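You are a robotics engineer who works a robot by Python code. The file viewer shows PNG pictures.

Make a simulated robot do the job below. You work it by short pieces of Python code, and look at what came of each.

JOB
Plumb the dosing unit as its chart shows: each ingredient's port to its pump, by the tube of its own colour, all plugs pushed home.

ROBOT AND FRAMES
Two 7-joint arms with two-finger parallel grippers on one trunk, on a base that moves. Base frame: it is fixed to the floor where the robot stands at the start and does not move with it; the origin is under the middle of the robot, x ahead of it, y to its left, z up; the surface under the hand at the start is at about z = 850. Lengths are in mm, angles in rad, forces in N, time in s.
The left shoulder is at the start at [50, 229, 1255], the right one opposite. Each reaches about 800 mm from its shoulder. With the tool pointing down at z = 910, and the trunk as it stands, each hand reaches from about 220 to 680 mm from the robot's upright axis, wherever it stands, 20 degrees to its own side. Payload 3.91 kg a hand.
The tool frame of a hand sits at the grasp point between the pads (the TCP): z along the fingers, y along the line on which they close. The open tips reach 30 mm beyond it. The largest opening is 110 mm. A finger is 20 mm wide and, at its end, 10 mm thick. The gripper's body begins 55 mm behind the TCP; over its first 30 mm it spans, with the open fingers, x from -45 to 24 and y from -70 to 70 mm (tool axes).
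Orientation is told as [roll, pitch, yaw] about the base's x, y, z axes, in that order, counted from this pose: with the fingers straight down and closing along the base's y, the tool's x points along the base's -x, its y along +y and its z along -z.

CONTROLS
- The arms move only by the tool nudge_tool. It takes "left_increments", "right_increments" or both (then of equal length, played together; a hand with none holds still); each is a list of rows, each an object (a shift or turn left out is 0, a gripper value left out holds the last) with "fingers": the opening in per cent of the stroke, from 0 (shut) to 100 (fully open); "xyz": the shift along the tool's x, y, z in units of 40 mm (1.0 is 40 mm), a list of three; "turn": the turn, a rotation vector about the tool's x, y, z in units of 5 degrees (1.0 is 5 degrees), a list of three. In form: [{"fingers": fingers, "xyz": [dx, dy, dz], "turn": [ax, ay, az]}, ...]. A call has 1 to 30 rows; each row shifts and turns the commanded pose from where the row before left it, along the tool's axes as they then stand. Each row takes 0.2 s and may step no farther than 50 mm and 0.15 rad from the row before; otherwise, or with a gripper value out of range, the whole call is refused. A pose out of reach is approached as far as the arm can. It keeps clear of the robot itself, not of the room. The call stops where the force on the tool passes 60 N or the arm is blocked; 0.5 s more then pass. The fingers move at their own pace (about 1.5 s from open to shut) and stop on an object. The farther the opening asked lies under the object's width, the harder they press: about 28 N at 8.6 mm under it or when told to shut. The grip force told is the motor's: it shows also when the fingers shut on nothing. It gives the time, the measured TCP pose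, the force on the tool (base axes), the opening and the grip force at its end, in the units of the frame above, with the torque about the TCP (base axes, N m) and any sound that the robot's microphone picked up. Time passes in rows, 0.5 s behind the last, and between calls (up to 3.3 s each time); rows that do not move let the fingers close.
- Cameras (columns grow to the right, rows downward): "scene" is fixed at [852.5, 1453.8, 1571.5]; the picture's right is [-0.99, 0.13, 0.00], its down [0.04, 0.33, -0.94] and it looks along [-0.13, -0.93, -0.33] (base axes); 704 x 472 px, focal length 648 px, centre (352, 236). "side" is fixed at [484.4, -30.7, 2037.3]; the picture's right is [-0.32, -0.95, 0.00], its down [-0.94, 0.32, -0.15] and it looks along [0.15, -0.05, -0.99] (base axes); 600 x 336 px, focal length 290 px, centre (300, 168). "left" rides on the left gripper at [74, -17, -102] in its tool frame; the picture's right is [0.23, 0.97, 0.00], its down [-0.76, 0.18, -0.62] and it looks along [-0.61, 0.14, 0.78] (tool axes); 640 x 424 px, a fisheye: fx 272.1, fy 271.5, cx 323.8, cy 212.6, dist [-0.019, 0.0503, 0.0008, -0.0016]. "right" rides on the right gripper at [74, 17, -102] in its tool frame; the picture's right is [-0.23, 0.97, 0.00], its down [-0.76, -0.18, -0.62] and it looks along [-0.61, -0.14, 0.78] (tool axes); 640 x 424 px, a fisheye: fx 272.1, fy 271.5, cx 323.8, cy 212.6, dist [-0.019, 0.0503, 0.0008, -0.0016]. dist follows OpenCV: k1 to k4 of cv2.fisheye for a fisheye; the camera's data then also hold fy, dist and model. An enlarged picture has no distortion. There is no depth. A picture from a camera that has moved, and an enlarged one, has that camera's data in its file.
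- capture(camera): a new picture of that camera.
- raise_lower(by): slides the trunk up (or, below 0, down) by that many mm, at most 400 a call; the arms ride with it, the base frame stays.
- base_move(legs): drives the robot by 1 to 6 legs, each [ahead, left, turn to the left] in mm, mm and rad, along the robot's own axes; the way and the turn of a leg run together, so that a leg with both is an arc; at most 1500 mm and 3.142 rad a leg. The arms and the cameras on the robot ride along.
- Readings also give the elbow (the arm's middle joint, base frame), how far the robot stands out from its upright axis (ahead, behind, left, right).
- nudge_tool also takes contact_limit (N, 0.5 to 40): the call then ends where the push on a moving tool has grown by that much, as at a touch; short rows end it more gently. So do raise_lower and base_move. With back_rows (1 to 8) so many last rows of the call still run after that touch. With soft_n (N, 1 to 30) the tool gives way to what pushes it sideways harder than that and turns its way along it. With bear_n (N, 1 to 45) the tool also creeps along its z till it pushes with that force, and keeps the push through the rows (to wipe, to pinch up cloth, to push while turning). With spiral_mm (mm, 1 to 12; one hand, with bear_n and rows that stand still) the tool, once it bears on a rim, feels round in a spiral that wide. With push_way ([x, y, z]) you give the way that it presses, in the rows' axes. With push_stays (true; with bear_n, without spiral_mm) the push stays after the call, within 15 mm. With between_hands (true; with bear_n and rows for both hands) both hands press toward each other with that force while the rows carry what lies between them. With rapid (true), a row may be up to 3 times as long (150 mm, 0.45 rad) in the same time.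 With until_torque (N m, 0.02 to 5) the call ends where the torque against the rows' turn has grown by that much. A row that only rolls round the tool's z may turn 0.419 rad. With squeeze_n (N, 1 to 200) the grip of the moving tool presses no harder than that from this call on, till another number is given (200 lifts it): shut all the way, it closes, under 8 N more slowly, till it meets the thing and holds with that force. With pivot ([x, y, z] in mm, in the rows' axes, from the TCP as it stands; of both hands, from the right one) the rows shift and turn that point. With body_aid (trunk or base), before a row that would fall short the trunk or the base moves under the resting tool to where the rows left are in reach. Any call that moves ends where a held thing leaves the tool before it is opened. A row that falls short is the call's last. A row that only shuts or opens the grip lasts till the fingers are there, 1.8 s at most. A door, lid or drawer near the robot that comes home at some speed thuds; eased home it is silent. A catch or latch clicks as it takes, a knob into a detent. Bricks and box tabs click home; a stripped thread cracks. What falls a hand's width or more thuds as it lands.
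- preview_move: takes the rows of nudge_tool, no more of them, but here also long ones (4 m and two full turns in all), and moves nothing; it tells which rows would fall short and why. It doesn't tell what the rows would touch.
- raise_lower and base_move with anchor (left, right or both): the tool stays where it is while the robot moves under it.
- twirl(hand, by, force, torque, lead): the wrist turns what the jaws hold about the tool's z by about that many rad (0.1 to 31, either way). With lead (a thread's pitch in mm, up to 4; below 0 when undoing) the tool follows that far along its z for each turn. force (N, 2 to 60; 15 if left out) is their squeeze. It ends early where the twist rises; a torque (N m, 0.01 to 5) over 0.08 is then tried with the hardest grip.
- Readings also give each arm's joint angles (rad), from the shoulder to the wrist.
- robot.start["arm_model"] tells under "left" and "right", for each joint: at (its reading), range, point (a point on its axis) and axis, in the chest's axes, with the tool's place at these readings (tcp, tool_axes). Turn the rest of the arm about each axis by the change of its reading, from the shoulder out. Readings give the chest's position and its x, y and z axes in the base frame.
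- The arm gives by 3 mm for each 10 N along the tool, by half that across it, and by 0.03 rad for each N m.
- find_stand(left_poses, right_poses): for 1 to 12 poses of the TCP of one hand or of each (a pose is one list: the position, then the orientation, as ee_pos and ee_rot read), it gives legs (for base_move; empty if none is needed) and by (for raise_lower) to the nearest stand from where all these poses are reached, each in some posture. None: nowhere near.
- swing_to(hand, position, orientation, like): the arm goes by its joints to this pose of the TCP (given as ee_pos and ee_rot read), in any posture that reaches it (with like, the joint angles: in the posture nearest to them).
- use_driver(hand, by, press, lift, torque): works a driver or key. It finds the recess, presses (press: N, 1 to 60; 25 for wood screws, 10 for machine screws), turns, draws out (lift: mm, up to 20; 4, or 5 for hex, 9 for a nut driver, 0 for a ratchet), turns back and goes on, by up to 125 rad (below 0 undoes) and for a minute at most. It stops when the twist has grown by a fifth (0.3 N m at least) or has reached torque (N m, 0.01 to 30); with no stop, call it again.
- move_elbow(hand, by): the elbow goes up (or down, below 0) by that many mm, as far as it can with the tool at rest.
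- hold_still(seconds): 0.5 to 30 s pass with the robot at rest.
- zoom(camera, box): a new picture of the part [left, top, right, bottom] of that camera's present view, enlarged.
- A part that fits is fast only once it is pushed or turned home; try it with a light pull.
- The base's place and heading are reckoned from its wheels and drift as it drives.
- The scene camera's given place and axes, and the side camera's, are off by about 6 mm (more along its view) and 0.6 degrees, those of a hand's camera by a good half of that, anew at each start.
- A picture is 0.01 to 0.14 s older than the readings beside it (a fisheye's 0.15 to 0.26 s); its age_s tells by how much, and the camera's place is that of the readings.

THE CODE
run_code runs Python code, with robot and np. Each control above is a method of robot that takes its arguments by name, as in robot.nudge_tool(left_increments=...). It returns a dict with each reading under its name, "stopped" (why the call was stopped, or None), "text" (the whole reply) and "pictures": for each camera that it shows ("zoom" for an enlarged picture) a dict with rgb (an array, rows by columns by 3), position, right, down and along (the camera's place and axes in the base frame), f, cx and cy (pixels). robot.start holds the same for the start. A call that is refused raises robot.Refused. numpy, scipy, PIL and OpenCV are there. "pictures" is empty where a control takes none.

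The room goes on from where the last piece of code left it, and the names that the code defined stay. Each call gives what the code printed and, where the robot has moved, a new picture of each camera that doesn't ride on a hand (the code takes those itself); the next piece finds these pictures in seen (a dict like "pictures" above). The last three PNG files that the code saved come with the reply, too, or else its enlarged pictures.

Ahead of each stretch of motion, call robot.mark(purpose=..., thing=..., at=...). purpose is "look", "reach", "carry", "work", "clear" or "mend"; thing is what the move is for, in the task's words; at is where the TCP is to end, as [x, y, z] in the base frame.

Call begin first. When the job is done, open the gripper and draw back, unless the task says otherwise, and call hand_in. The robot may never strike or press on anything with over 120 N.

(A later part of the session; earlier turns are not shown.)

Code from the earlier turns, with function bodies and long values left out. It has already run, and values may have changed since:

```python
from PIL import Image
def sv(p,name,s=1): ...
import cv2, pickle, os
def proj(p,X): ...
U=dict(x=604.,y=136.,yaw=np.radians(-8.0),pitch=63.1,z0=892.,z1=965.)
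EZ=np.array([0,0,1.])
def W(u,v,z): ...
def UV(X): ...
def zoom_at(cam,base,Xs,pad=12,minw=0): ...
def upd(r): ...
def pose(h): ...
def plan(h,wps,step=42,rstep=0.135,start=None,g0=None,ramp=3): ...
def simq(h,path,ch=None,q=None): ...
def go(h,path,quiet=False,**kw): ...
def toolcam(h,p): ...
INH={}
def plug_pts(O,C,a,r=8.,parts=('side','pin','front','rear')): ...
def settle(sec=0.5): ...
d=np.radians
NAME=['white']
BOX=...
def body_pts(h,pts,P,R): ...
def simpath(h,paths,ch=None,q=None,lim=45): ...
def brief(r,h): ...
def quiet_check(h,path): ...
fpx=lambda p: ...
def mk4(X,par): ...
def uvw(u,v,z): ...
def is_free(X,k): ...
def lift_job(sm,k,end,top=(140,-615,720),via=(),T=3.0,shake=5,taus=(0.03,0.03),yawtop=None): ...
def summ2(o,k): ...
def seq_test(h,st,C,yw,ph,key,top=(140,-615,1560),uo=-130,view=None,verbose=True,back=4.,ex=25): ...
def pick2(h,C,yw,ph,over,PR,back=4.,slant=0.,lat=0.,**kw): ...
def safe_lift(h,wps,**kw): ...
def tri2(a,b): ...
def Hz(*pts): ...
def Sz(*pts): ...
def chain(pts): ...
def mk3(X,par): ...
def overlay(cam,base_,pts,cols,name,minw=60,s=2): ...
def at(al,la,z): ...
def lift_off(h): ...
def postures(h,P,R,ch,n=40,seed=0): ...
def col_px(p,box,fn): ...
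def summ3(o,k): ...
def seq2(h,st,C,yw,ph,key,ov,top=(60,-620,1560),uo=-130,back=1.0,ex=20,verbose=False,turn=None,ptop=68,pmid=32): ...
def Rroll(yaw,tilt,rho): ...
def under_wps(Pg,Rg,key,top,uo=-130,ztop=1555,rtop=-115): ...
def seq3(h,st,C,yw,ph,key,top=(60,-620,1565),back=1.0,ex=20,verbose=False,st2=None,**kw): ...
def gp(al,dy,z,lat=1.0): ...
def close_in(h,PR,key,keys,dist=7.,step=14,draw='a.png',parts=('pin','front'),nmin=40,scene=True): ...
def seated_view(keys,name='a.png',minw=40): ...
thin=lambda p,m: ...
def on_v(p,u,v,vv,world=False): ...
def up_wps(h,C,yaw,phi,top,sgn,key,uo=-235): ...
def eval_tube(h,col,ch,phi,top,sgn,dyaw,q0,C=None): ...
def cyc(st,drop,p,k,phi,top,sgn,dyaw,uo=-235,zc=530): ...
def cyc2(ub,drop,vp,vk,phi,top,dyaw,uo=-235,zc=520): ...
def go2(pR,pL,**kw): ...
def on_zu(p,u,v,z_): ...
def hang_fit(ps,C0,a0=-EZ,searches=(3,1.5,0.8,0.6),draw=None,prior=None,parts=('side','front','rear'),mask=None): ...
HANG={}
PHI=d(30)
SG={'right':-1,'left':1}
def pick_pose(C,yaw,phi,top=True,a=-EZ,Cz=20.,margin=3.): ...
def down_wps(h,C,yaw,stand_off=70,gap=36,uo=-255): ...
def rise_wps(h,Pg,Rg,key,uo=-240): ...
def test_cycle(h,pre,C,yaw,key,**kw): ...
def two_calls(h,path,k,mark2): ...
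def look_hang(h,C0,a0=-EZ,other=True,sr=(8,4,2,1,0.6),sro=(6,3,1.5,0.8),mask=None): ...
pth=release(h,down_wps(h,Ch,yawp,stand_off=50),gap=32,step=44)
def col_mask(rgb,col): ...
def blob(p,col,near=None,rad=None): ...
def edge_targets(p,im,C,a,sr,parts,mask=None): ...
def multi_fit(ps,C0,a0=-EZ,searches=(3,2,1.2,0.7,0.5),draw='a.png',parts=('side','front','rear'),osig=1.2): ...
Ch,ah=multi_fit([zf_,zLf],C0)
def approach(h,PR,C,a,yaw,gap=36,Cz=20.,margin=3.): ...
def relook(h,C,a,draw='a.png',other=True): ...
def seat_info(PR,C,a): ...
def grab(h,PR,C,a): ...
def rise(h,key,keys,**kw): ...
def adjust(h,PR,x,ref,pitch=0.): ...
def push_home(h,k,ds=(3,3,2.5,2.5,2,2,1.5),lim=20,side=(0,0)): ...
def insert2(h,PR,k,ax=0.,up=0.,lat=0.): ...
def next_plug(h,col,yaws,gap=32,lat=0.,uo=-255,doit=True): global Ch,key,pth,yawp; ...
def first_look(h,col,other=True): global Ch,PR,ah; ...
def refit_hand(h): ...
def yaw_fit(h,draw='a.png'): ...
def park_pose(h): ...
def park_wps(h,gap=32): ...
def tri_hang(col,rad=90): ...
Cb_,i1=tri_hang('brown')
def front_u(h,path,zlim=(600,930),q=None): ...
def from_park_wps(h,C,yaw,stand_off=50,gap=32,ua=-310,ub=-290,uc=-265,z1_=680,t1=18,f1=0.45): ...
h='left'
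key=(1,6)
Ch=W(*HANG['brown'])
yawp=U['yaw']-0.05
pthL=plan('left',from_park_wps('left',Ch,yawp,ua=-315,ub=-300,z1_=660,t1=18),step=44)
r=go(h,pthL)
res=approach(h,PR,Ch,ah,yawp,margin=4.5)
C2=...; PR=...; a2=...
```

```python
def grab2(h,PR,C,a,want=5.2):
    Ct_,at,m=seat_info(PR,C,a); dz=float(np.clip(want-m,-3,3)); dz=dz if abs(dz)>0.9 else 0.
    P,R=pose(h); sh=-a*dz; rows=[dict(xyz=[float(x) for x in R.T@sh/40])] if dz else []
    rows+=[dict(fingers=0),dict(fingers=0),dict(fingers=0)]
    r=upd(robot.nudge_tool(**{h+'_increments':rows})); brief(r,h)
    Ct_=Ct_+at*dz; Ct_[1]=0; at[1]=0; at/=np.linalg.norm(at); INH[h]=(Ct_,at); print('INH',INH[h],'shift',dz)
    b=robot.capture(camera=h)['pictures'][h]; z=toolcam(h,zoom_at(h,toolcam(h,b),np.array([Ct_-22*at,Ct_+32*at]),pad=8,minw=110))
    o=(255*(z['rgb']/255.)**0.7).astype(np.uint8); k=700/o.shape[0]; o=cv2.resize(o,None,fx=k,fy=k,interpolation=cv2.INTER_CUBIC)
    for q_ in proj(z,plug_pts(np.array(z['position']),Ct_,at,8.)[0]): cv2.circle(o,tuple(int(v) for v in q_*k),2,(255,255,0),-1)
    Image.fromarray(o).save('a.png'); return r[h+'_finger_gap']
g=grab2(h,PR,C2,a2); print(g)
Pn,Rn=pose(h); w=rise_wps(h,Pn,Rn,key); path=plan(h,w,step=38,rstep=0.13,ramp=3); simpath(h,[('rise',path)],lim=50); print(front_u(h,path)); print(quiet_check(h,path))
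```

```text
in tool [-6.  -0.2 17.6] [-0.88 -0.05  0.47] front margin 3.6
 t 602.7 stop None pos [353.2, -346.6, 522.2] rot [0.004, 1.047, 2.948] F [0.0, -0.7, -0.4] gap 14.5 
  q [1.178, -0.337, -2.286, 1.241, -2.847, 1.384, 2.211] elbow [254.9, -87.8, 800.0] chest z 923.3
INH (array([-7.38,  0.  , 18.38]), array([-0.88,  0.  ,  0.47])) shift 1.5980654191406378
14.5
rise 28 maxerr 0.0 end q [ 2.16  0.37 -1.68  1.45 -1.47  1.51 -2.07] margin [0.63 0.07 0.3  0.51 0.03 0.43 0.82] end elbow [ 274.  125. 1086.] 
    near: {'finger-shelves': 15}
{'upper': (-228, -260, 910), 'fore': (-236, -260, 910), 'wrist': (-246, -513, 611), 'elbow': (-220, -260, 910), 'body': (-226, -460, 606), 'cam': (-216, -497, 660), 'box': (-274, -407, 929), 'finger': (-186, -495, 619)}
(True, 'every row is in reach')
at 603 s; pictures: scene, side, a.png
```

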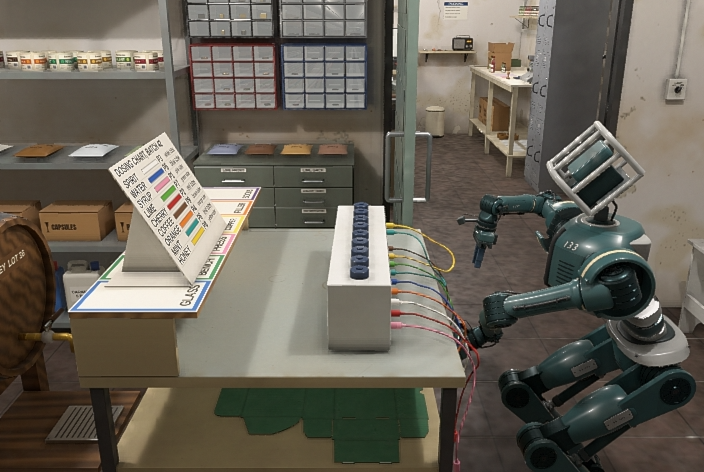

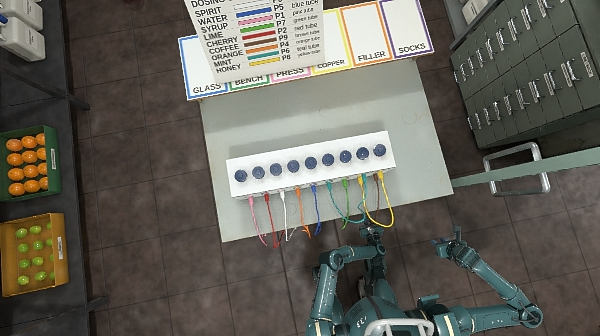

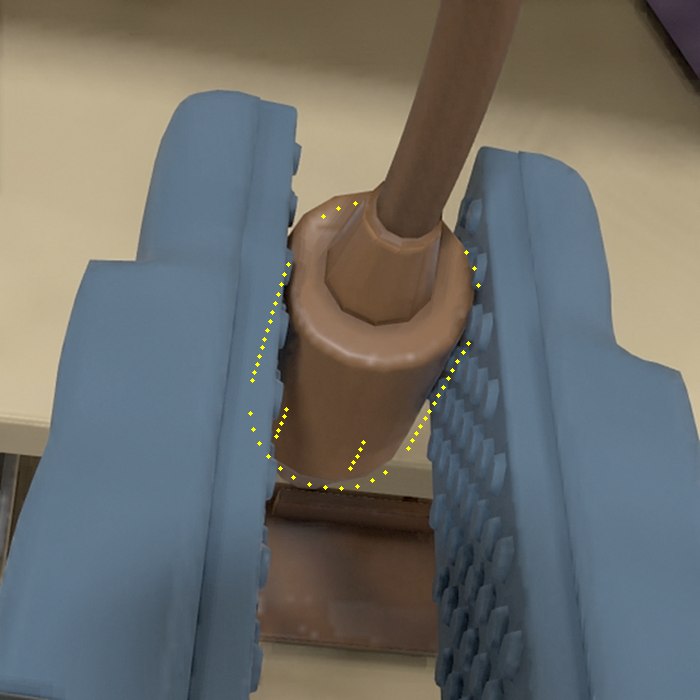

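```python
w=rise_wps(h,Pn,Rn,key,uo=-278); path=plan(h,w,step=38,rstep=0.13,ramp=3); print([UV(p[0]).round() for p in path[::2]]); print(front_u(h,path,zlim=(790,930)))
if quiet_check(h,path)[0]:
    ringkeys=[(1,4),(1,5),(1,6),(1,7),(1,8),(0,5),(0,6),(0,7)]
    PR=rise(h,key,ringkeys,uo=-278)
```

```text
[array([-182., -518.,  534.]), array([-210., -518.,  591.]), array([-239., -513.,  655.]), array([-268., -505.,  716.]), array([-286., -492.,  772.]), array([-288., -476.,  825.]), array([-285., -457.,  880.]), array([-278., -436.,  928.]), array([-268., -415.,  965.]), array([-254., -394.,  986.]), array([-227., -371., 1004.]), array([-191., -349., 1016.]), array([-146., -331., 1020.]), array([ -93., -318.,  988.])]
{'upper': (-230, -264, 909), 'fore': (-238, -264, 909), 'elbow': (-222, -264, 909), 'wrist': (-321, -494, 812), 'cam': (-275, -527, 818), 'body': (-277, -469, 790), 'box': (-313, -406, 929), 'finger': (-238, -429, 921)}
rise 28 maxerr 0.0 end q [ 2.16  0.37 -1.68  1.45 -1.47  1.51 -2.07] margin [0.59 0.08 0.3  0.44 0.03 0.39 0.82] end elbow [ 274.  125. 1086.] 
    near: {'finger-shelves': 15}
preview 29 rows: every row is in reach
 t 608.7 stop None pos [475.0, -160.9, 981.8] rot [0.005, -0.496, -0.144] F [-1.2, 0.2, 0.5] gap 14.5 
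  q [2.04, 0.365, -1.499, 1.44, -1.606, 1.634, -2.068] elbow [291.2, 120.8, 1057.1] chest z 922.9
  err [-0.02 -0.22  1.16] [ 4.2 -1.7  3.5]
left (1, 4) [ 0. -0.] n72; (1, 5) [-0.2 -0. ] n36 REJ; (1, 6) [-0.5 -0.1] n29 REJ; (1, 7) [-0. -0.] n72; (1, 8) [-0. -0.] n57; (0, 5) [-0. -0.] n59; (0, 6) [-0.  0.] n35 REJ; (0, 7) [0.1 0.1] n57
  U x,y,yaw 603.0 139.7 -0.1451 z0 891.8 e [ 0.2  -1.    0.41  0.51  0.29  0.32]
tip-socket (in,left,up) [-40.52   0.31   3.93] axis yaw,pitch deg [0.22 0.04]
tip-socket (in,left,up) [-40.29  -0.12   4.53] axis yaw,pitch deg [0.2  0.18]
scene fit up,axial [-1.12 -3.63] pitch deg -1.5 12 16
at 609 s; pictures: scene, side, c.png, b.png, a.png
```

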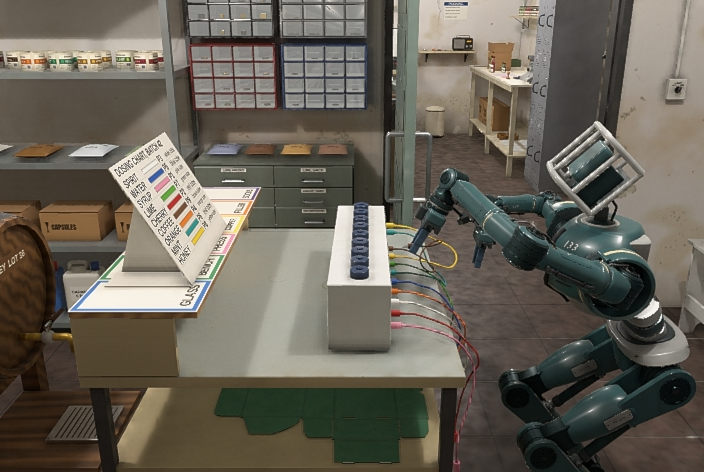

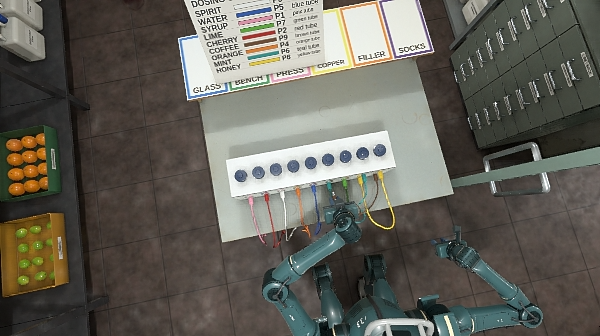

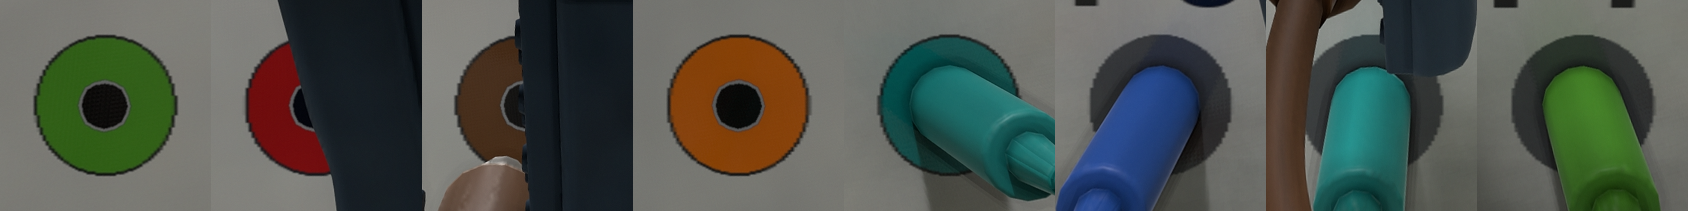

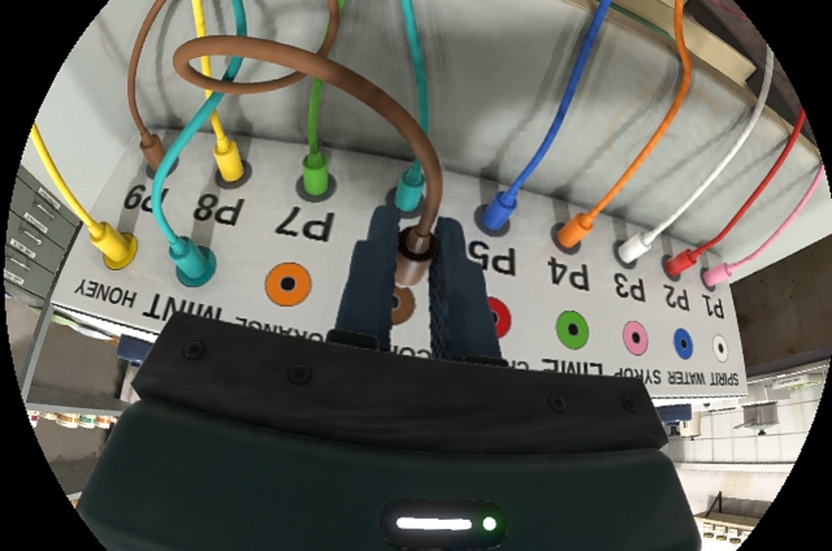

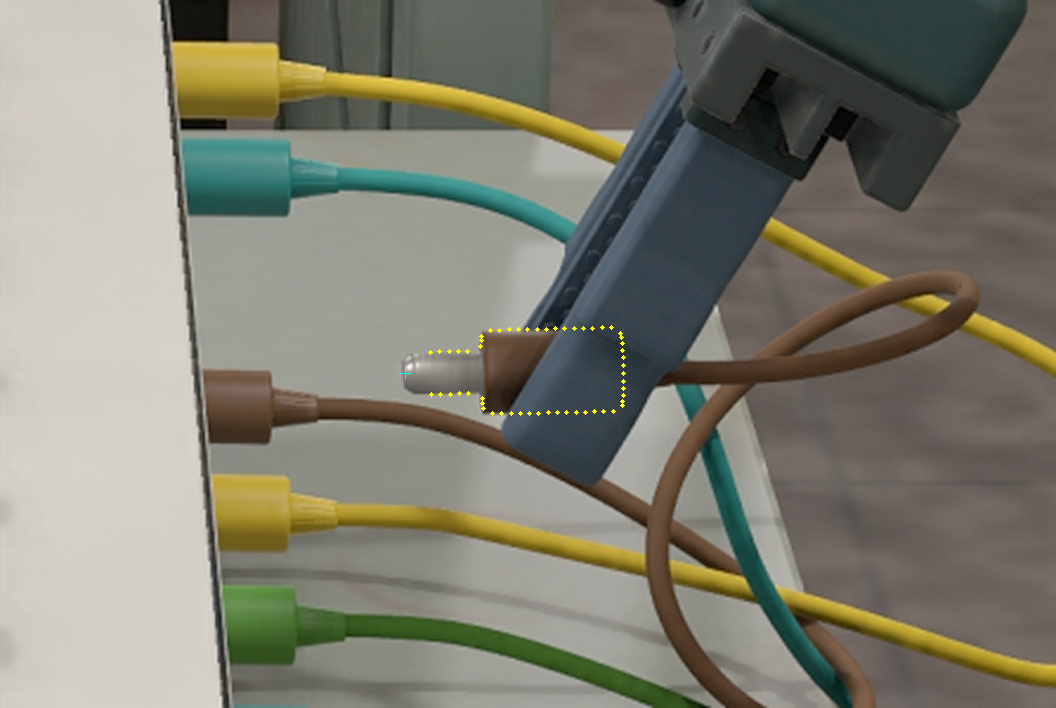

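```python
adjust(h,PR,[-1.12,-3.63],[-1.2,-1.5])
PR=close_in(h,PR,key,ringkeys)
```

```text
INH (array([-7.42,  0.  , 18.31]), array([-0.88, -0.  ,  0.47]))
INH [-5.55  0.   17.3 ] front margin 3.0
 t 610.4 stop None pos [508.4, -167.1, 978.1] rot [-0.003, -0.493, -0.146] F [0.9, 0.2, -0.4] gap 14.5 
  q [2.011, 0.314, -1.511, 1.286, -1.628, 1.593, -2.173] elbow [295.3, 103.9, 1050.7] chest z 922.9
left (1, 4) [ 0.1 -0. ] n72; (1, 5) [-0.  0.] n72; (1, 6) [-0.4 -0.2] n26 REJ; (1, 7) [-0.  0.] n72; (1, 8) [0. 0.] n58; (0, 5) [-0.  -0.1] n59; (0, 6) [0. 0.] n41; (0, 7) [0.  0.1] n57
  U x,y,yaw 603.1 139.8 -0.1454 z0 891.8 e [-0.51  0.48 -0.23 -0.37 -0.04 -1.09]
tip-socket (in,left,up) [-7.57  0.02  0.11] axis yaw,pitch deg [-0.27 -0.08]
tip-socket (in,left,up) [-8.32 -1.49  0.55] axis yaw,pitch deg [-0.17 -0.11]
  clearance {'finger-unit': 26}
scene fit up,axial [-1.27 -1.51] pitch deg -0.0 14 16
at 611 s; pictures: scene, side, a.png, b.png
```

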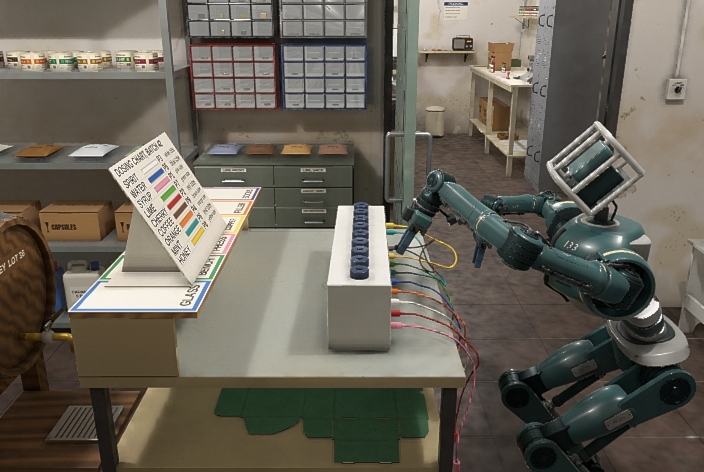

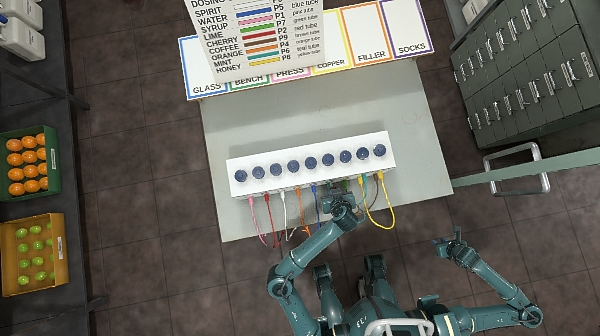

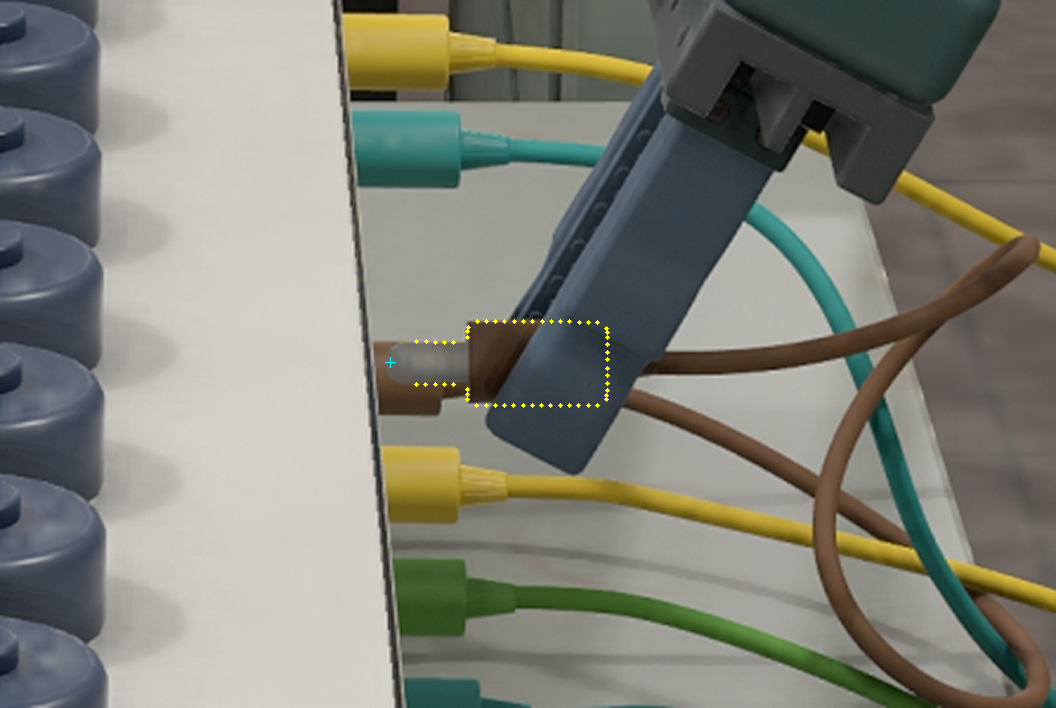

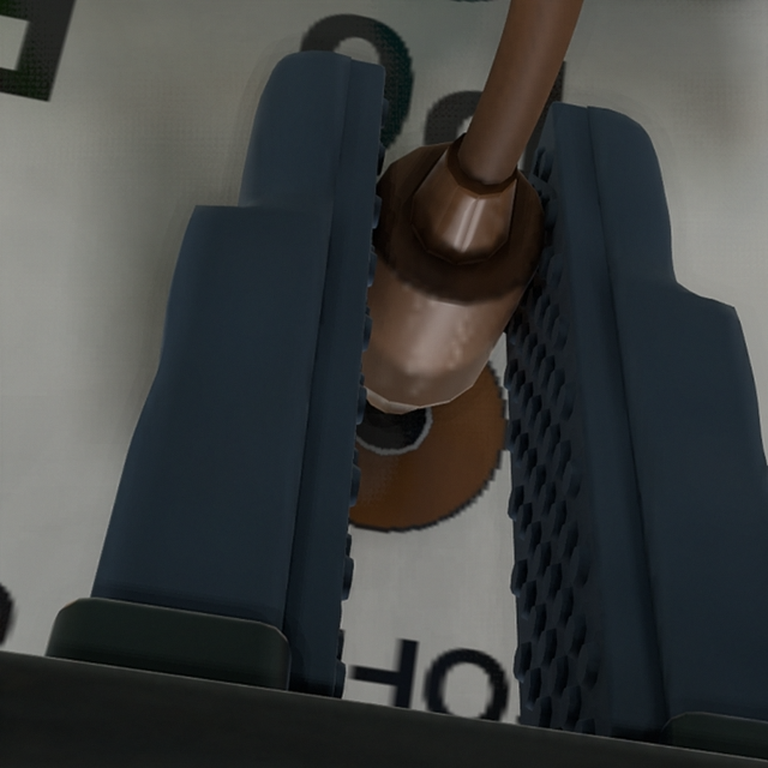

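```python
ok=insert2(h,PR,key,lat=0.); print(ok); seated_view([(1,6),(1,8),(0,9)],'c.png',minw=60)
b=robot.capture(camera=h)['pictures'][h]; sv(b,'b.png',1.3)
```

```text
feel: stop False F [-2.96  0.17  0.6 ] depth 7.6
tip-socket (in,left,up) [ 6.88 -1.26  1.09] axis yaw,pitch deg [ 0.27 -0.05]
  push F [-14.95   1.35  -1.8 ] stop False ['heard: snap']
tip-socket (in,left,up) [15.46 -0.13  1.  ] axis yaw,pitch deg [ 0.3  -0.74]
  pull F [ 0.61 -0.01  1.2 ] []
  pull F [ 3.14 -0.75  0.5 ] []
tip-socket (in,left,up) [15.44 -0.15  1.12] axis yaw,pitch deg [0.21 0.12]
True
at 615 s; pictures: scene, side, c.png, b.png
```

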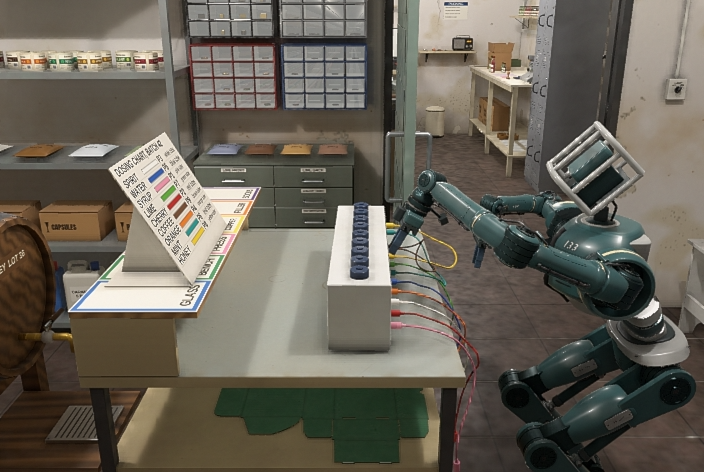

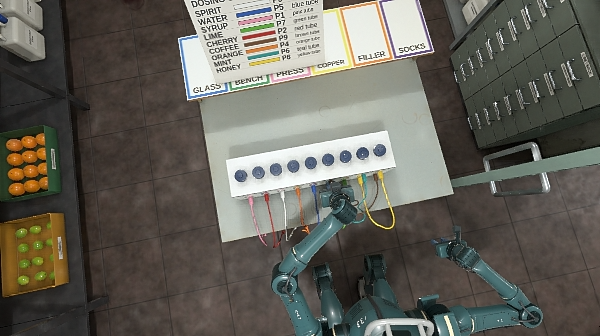

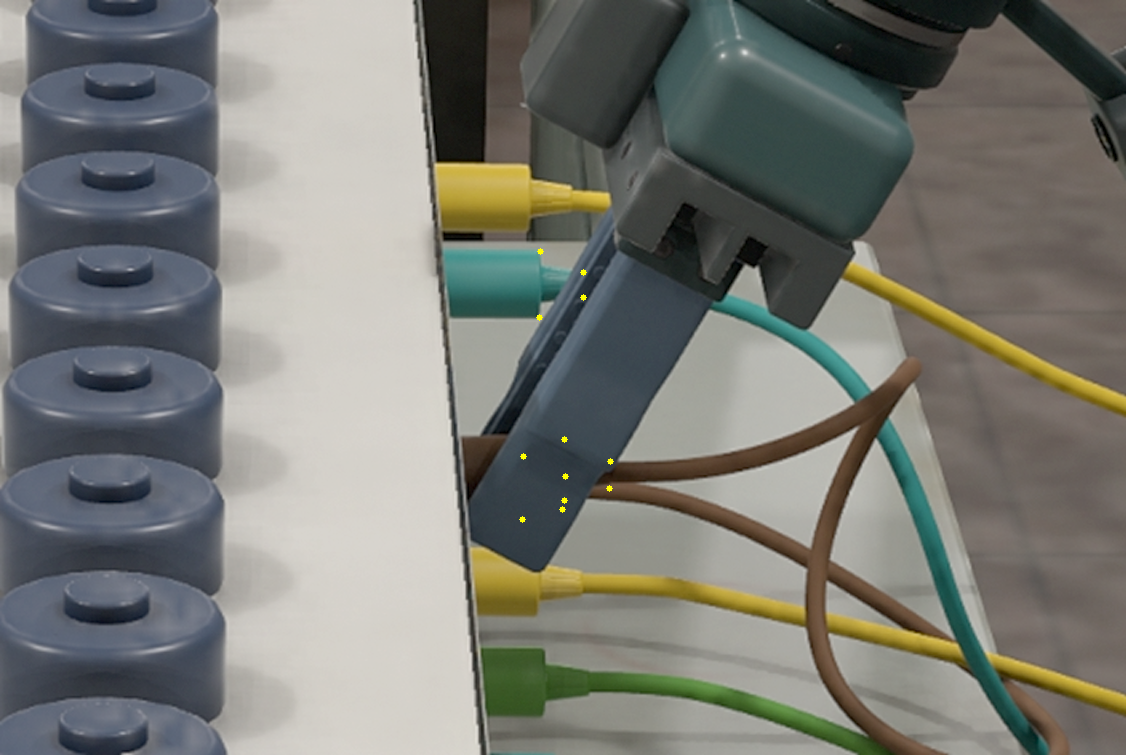

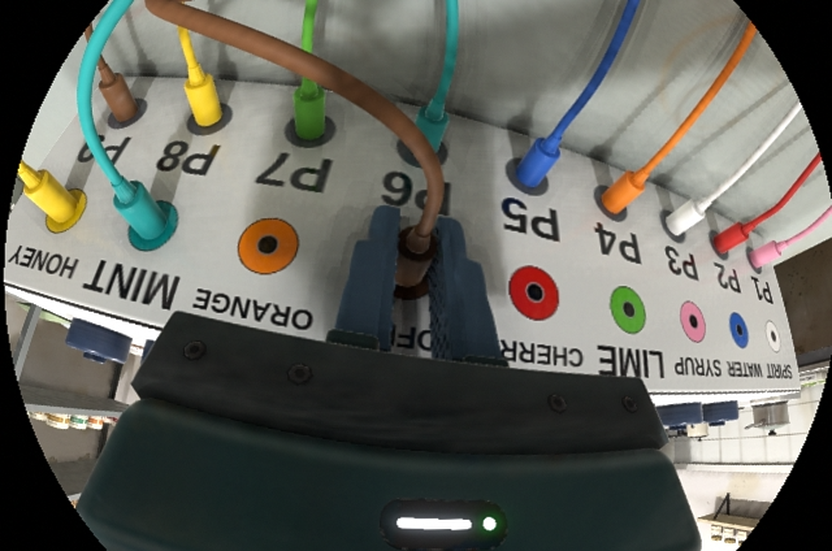

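```python
def down_wps(h,C,yaw,stand_off=70,gap=36,uo=-255):
    P,R=pose(h); u1,v1,z1=UV(P); Pg,Rg,_=pick_pose(C,yaw,PHI); hh=np.array([np.cos(yaw),np.sin(yaw),0]); Pp=Pg-hh*stand_off; u0,v0,z0=UV(Pp); y0=U['yaw']; dy=yaw-y0; sg=SG[h]
    return [(W(-135,v1+0.05*(v0-v1),1035),Rroll(y0,d(30),sg*d(170)),gap),(W(uo+15,v1+0.4*(v0-v1),975),Rroll(y0+dy*0.3,d(33),sg*d(120)),gap),
            (W(uo-15,v1+0.85*(v0-v1),770),Rroll(y0+dy*0.7,d(48),sg*d(52)),gap),(Pp-hh*10+EZ*60,Rroll(yaw,np.pi/2-PHI-d(3),sg*d(6)),gap),(Pp,Rg,gap)]
res=next_plug(h,'green',[0.05,0.15,0.25,-0.05],uo=-265,doit=False); print(yawp-U['yaw']); print(front_u(h,pth,zlim=(700,930))); simpath(h,[('down',pth)])
```

```text
0.05 (True, 11, 23, 'every row is in reach')
0.05
{'upper': (-214, -206, 924), 'finger': (-227, -354, 915), 'body': (-273, -375, 910), 'box': (-302, -321, 929), 'wrist': (-307, -398, 732), 'cam': (-271, -396, 737), 'fore': (-222, -206, 924), 'elbow': (-206, -206, 924)}
down 31 maxerr 0.1 end q [ 1.3  -0.15 -2.43  1.72 -2.83  1.65  2.5 ] margin [0.58 0.25 0.14 0.17 0.03 0.29 0.5 ] end elbow [293. -33. 825.] 
    near: {'finger-unit': 1, 'body-unit': 40, 'box-unit': 41}
at 615 s; pictures: scene, side
```

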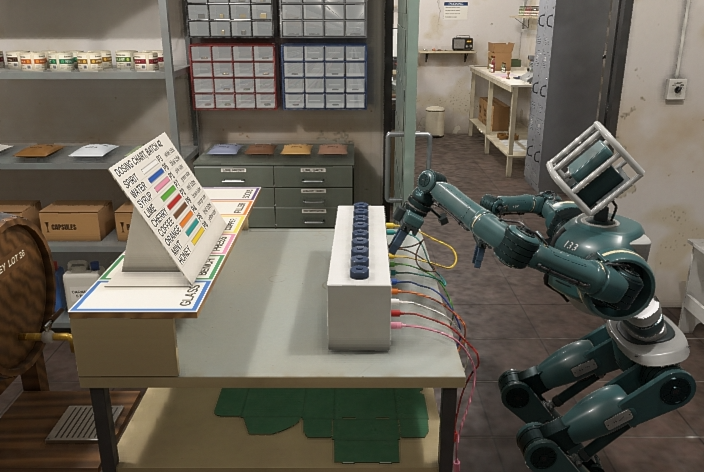

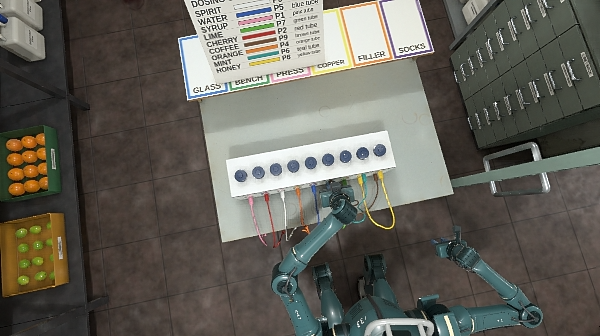

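```python
res=next_plug(h,'green',[0.05],uo=-265); seated_view([(1,6),(1,8),(0,9)],'c.png',minw=60)
```

```text
0.05 (True, 11, 23, 'every row is in reach')
 t 622.8 stop None pos [313.6, -219.1, 527.1] rot [0.005, 1.048, 3.049] F [-0.2, 0.1, 0.0] gap 31.8 
  q [1.269, -0.126, -2.403, 1.728, -2.869, 1.669, 2.473] elbow [291.5, -26.4, 816.6] chest z 923.5
  err [-3.13  1.7   0.44]
tri [-166.  -392.5  512.9] [0.2, 0.2] blobs 67 22
hang [-167.2 -392.3  510.3] axis(u,v) [-1.   2.3] other off [ 1.5  0.8 -0.4]
at 623 s; pictures: scene, side, b.png, a.png, c.png
```

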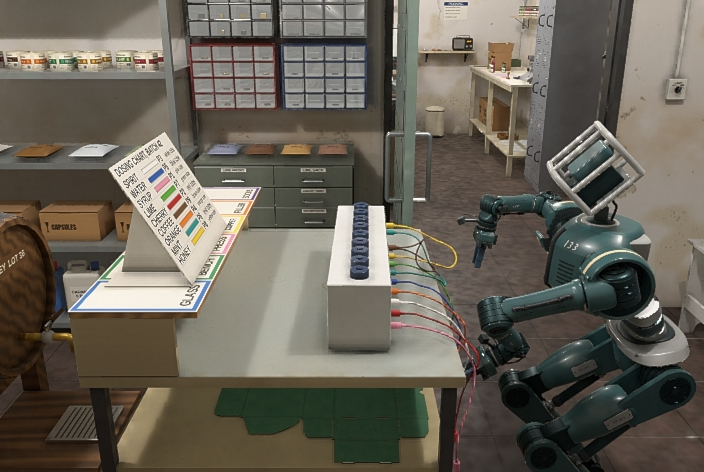

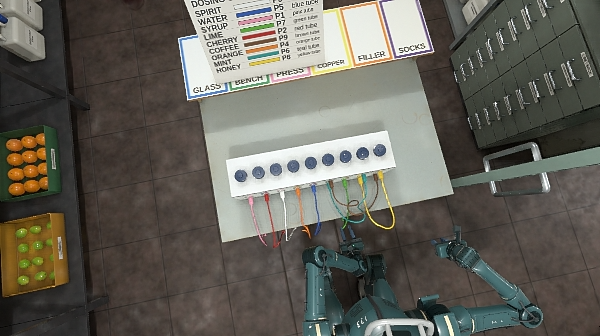

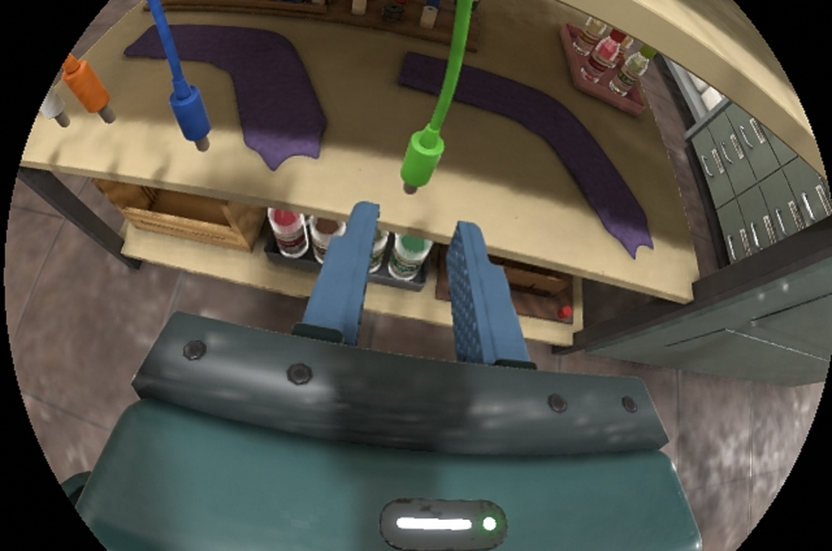

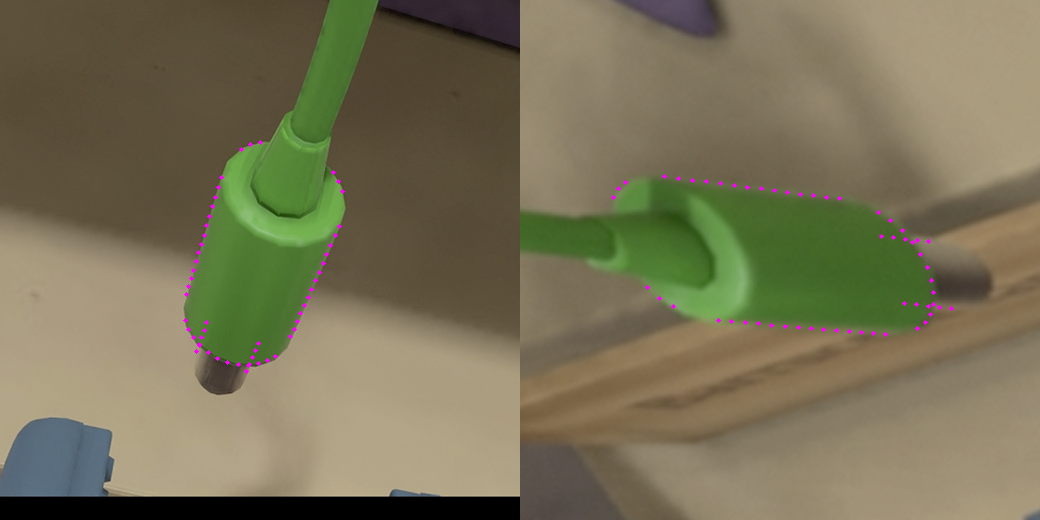

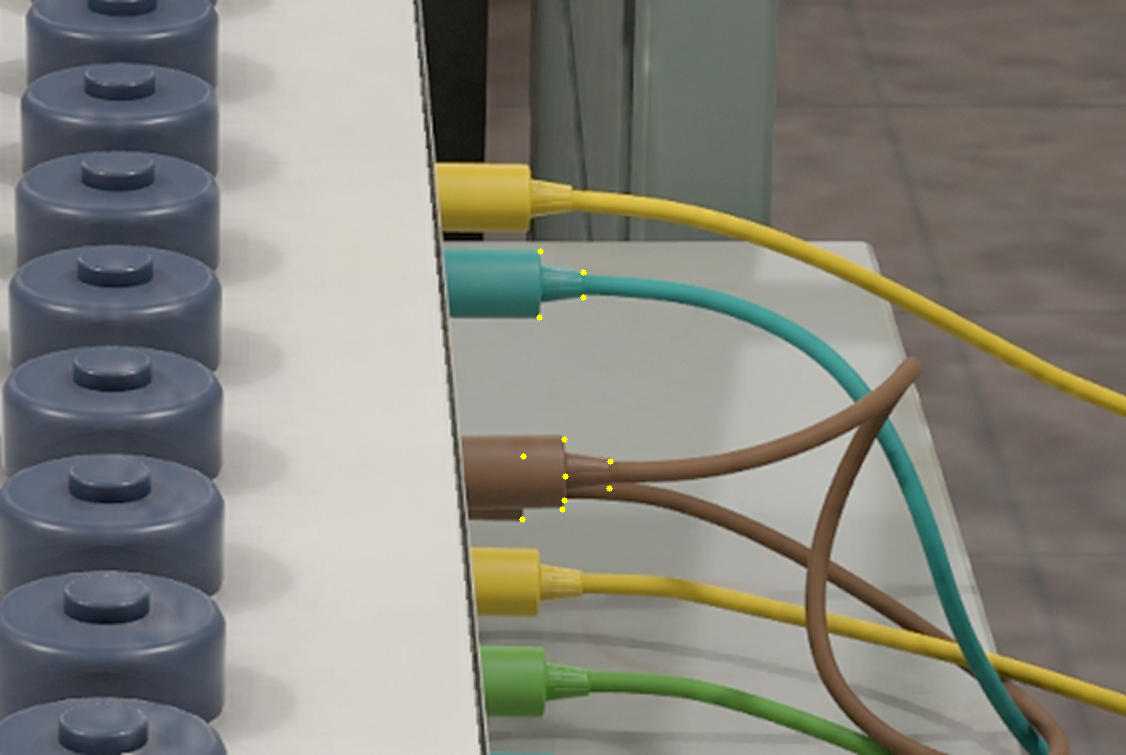

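```python
res=approach(h,PR,Ch,ah,yawp,margin=5.8,Cz=21)
if res is not None:
    ps,PR=relook(h,Ch,ah); C2,a2=multi_fit(ps[:1],Ch,ah,searches=(2,1.2,0.7,0.5)); seat_info(PR,C2,a2)
    b=robot.capture(camera=h)['pictures'][h]; sv(b,'b.png',1.3)
```

```text
preview 5 rows: every row is in reach
 t 624.6 stop None pos [366.4, -225.0, 526.9] rot [0.006, 1.048, 3.058] F [0.1, -0.9, 0.1] gap 31.8 
  q [1.312, -0.098, -2.396, 1.613, -2.857, 1.511, 2.429] elbow [299.6, -15.9, 831.7] chest z 924.7
hang [-167.7 -391.9  510.5] axis(u,v) [-1.2  2.1] other off []
in tool [-7.  -1.6 20.4] [-0.87 -0.04  0.48] front margin 5.8
at 625 s; pictures: scene, side, a.png, b.png
```

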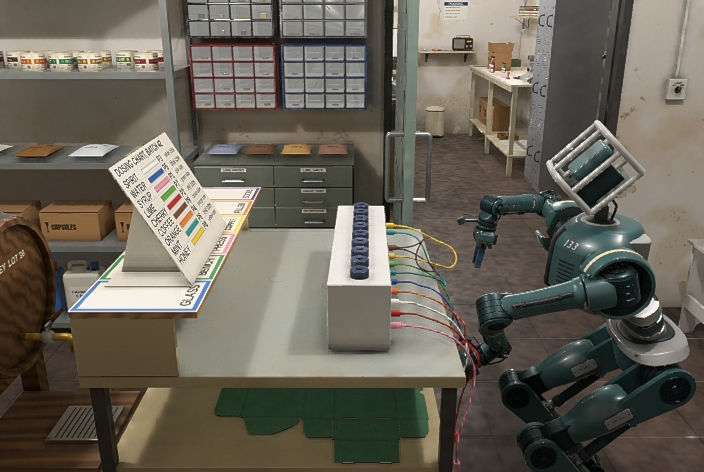

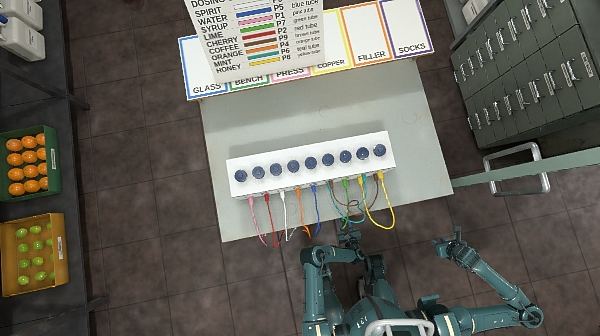

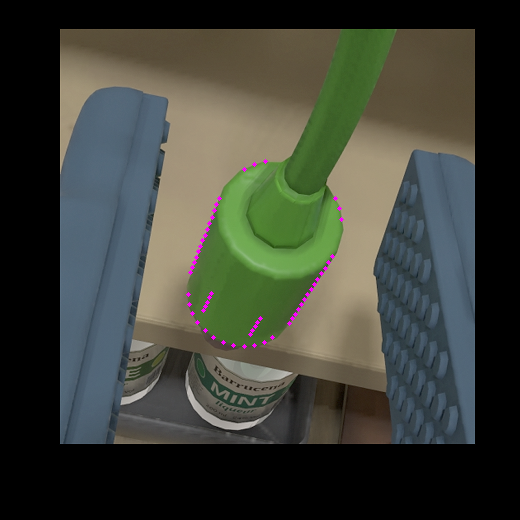

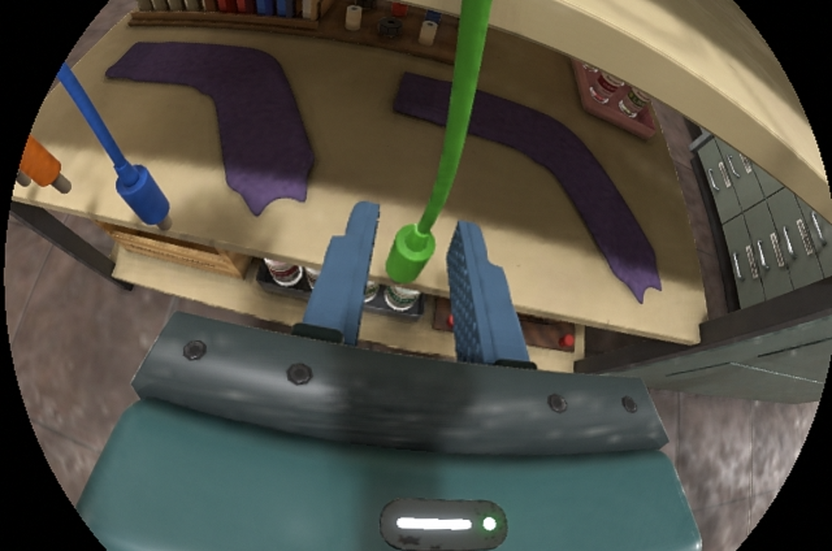

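```python
g=grab2(h,PR,C2,a2); print(g)
Pn,Rn=pose(h)
for uo in(-240,-255):
    w=rise_wps(h,Pn,Rn,key,uo=uo); path=plan(h,w,step=38,rstep=0.13,ramp=3); simpath(h,[('rise',path)],lim=50); print(front_u(h,path,zlim=(760,930))); print(quiet_check(h,path))
```

```text
in tool [-7.  -1.6 20.4] [-0.87 -0.04  0.48] front margin 5.8
 t 626.3 stop None pos [366.2, -224.8, 527.1] rot [0.006, 1.048, 3.058] F [0.3, -0.4, -0.2] gap 14.5 
  q [1.312, -0.098, -2.396, 1.613, -2.857, 1.513, 2.429] elbow [299.6, -15.9, 831.7] chest z 924.7
INH (array([-7.01,  0.  , 20.35]), array([-0.88,  0.  ,  0.48])) shift 0.0
14.5
rise 29 maxerr 0.0 end q [ 2.14  0.7  -1.65  1.59 -1.52  1.53 -2.26] margin [0.65 0.32 0.19 0.17 0.02 0.35 0.6 ] end elbow [ 250.  221. 1058.] 
    near: {'finger-shelves': 20}
{'upper': (-213, -182, 904), 'fore': (-221, -182, 904), 'elbow': (-205, -182, 904), 'wrist': (-285, -348, 916), 'cam': (-252, -401, 788), 'body': (-244, -347, 925), 'finger': (-199, -321, 930), 'box': (-281, -290, 915)}
(True, 'every row is in reach')
rise 29 maxerr 0.0 end q [ 2.14  0.7  -1.65  1.59 -1.52  1.53 -2.26] margin [0.63 0.32 0.19 0.13 0.02 0.35 0.6 ] end elbow [ 250.  221. 1058.] 
    near: {'finger-shelves': 20}
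{'upper': (-213, -183, 904), 'fore': (-221, -183, 904), 'elbow': (-205, -183, 904), 'wrist': (-296, -384, 778), 'cam': (-256, -401, 788), 'body': (-259, -347, 925), 'finger': (-214, -321, 930), 'box': (-296, -289, 915)}
(True, 'every row is in reach')
at 626 s; pictures: scene, side, a.png
```

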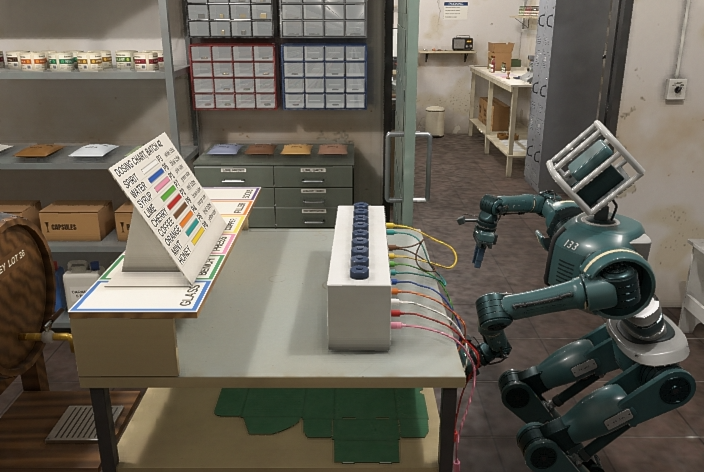

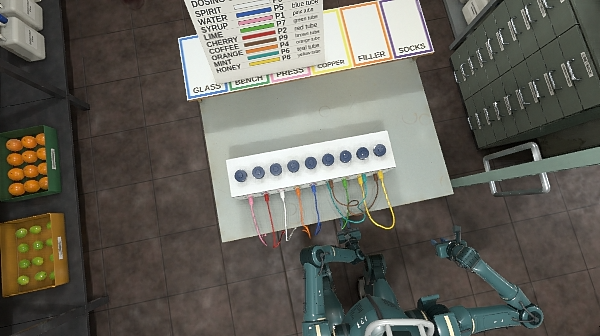

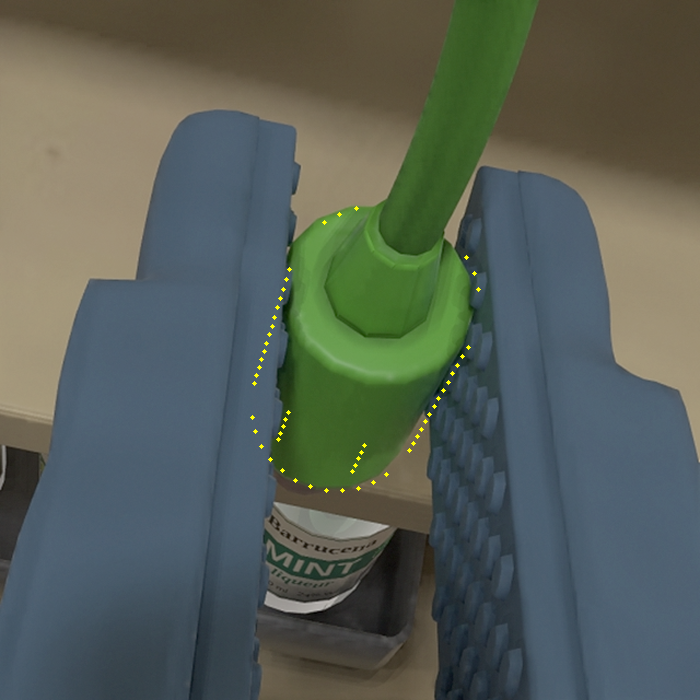

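```python
def keys_for(p): return [(1,k) for k in range(max(1,p-2),min(9,p+2)+1)]+[(0,k) for k in range(max(1,p-1),min(9,p+1)+1)]
ringkeys=keys_for(4)
PR=rise(h,key,ringkeys,uo=-255)
```

```text
rise 29 maxerr 0.0 end q [ 2.14  0.7  -1.65  1.59 -1.52  1.53 -2.26] margin [0.63 0.32 0.19 0.13 0.02 0.35 0.6 ] end elbow [ 250.  221. 1058.] 
    near: {'finger-shelves': 20}
preview 30 rows: every row is in reach
 t 632.5 stop None pos [492.0, -36.0, 980.8] rot [-0.001, -0.502, -0.149] F [-0.6, 0.8, 0.4] gap 14.6 
  q [2.171, 0.698, -1.693, 1.588, -1.496, 1.511, -2.262] elbow [249.1, 220.0, 1064.0] chest z 924.3
  err [-0.57 -0.48 -1.6 ] [-0.5  2.9 -4.1]
left (1, 2) [0.  0.1] n72; (1, 3) [-0.3  0. ] n36 REJ; (1, 4) [-0.4 -0. ] n32 REJ; (1, 5) [-0.1 -0.1] n72; (1, 6) [ 0.1 -0. ] n56; (0, 3) [-0. -0.] n56; (0, 4) [-0. -0.] n34 REJ; (0, 5) [0. 0.] n57
  U x,y,yaw 603.2 139.9 -0.1455 z0 891.8 e [-0.22 -0.59 -0.09  0.19  0.36  1.19]
tip-socket (in,left,up) [-40.68   0.19   1.59] axis yaw,pitch deg [ 0.01 -0.14]
tip-socket (in,left,up) [-41.1   -0.82   1.36] axis yaw,pitch deg [-0.11 -0.16]
scene fit up,axial [-0.79 -3.34] pitch deg -4.0 12 16
at 633 s; pictures: scene, side, c.png, b.png, a.png
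```

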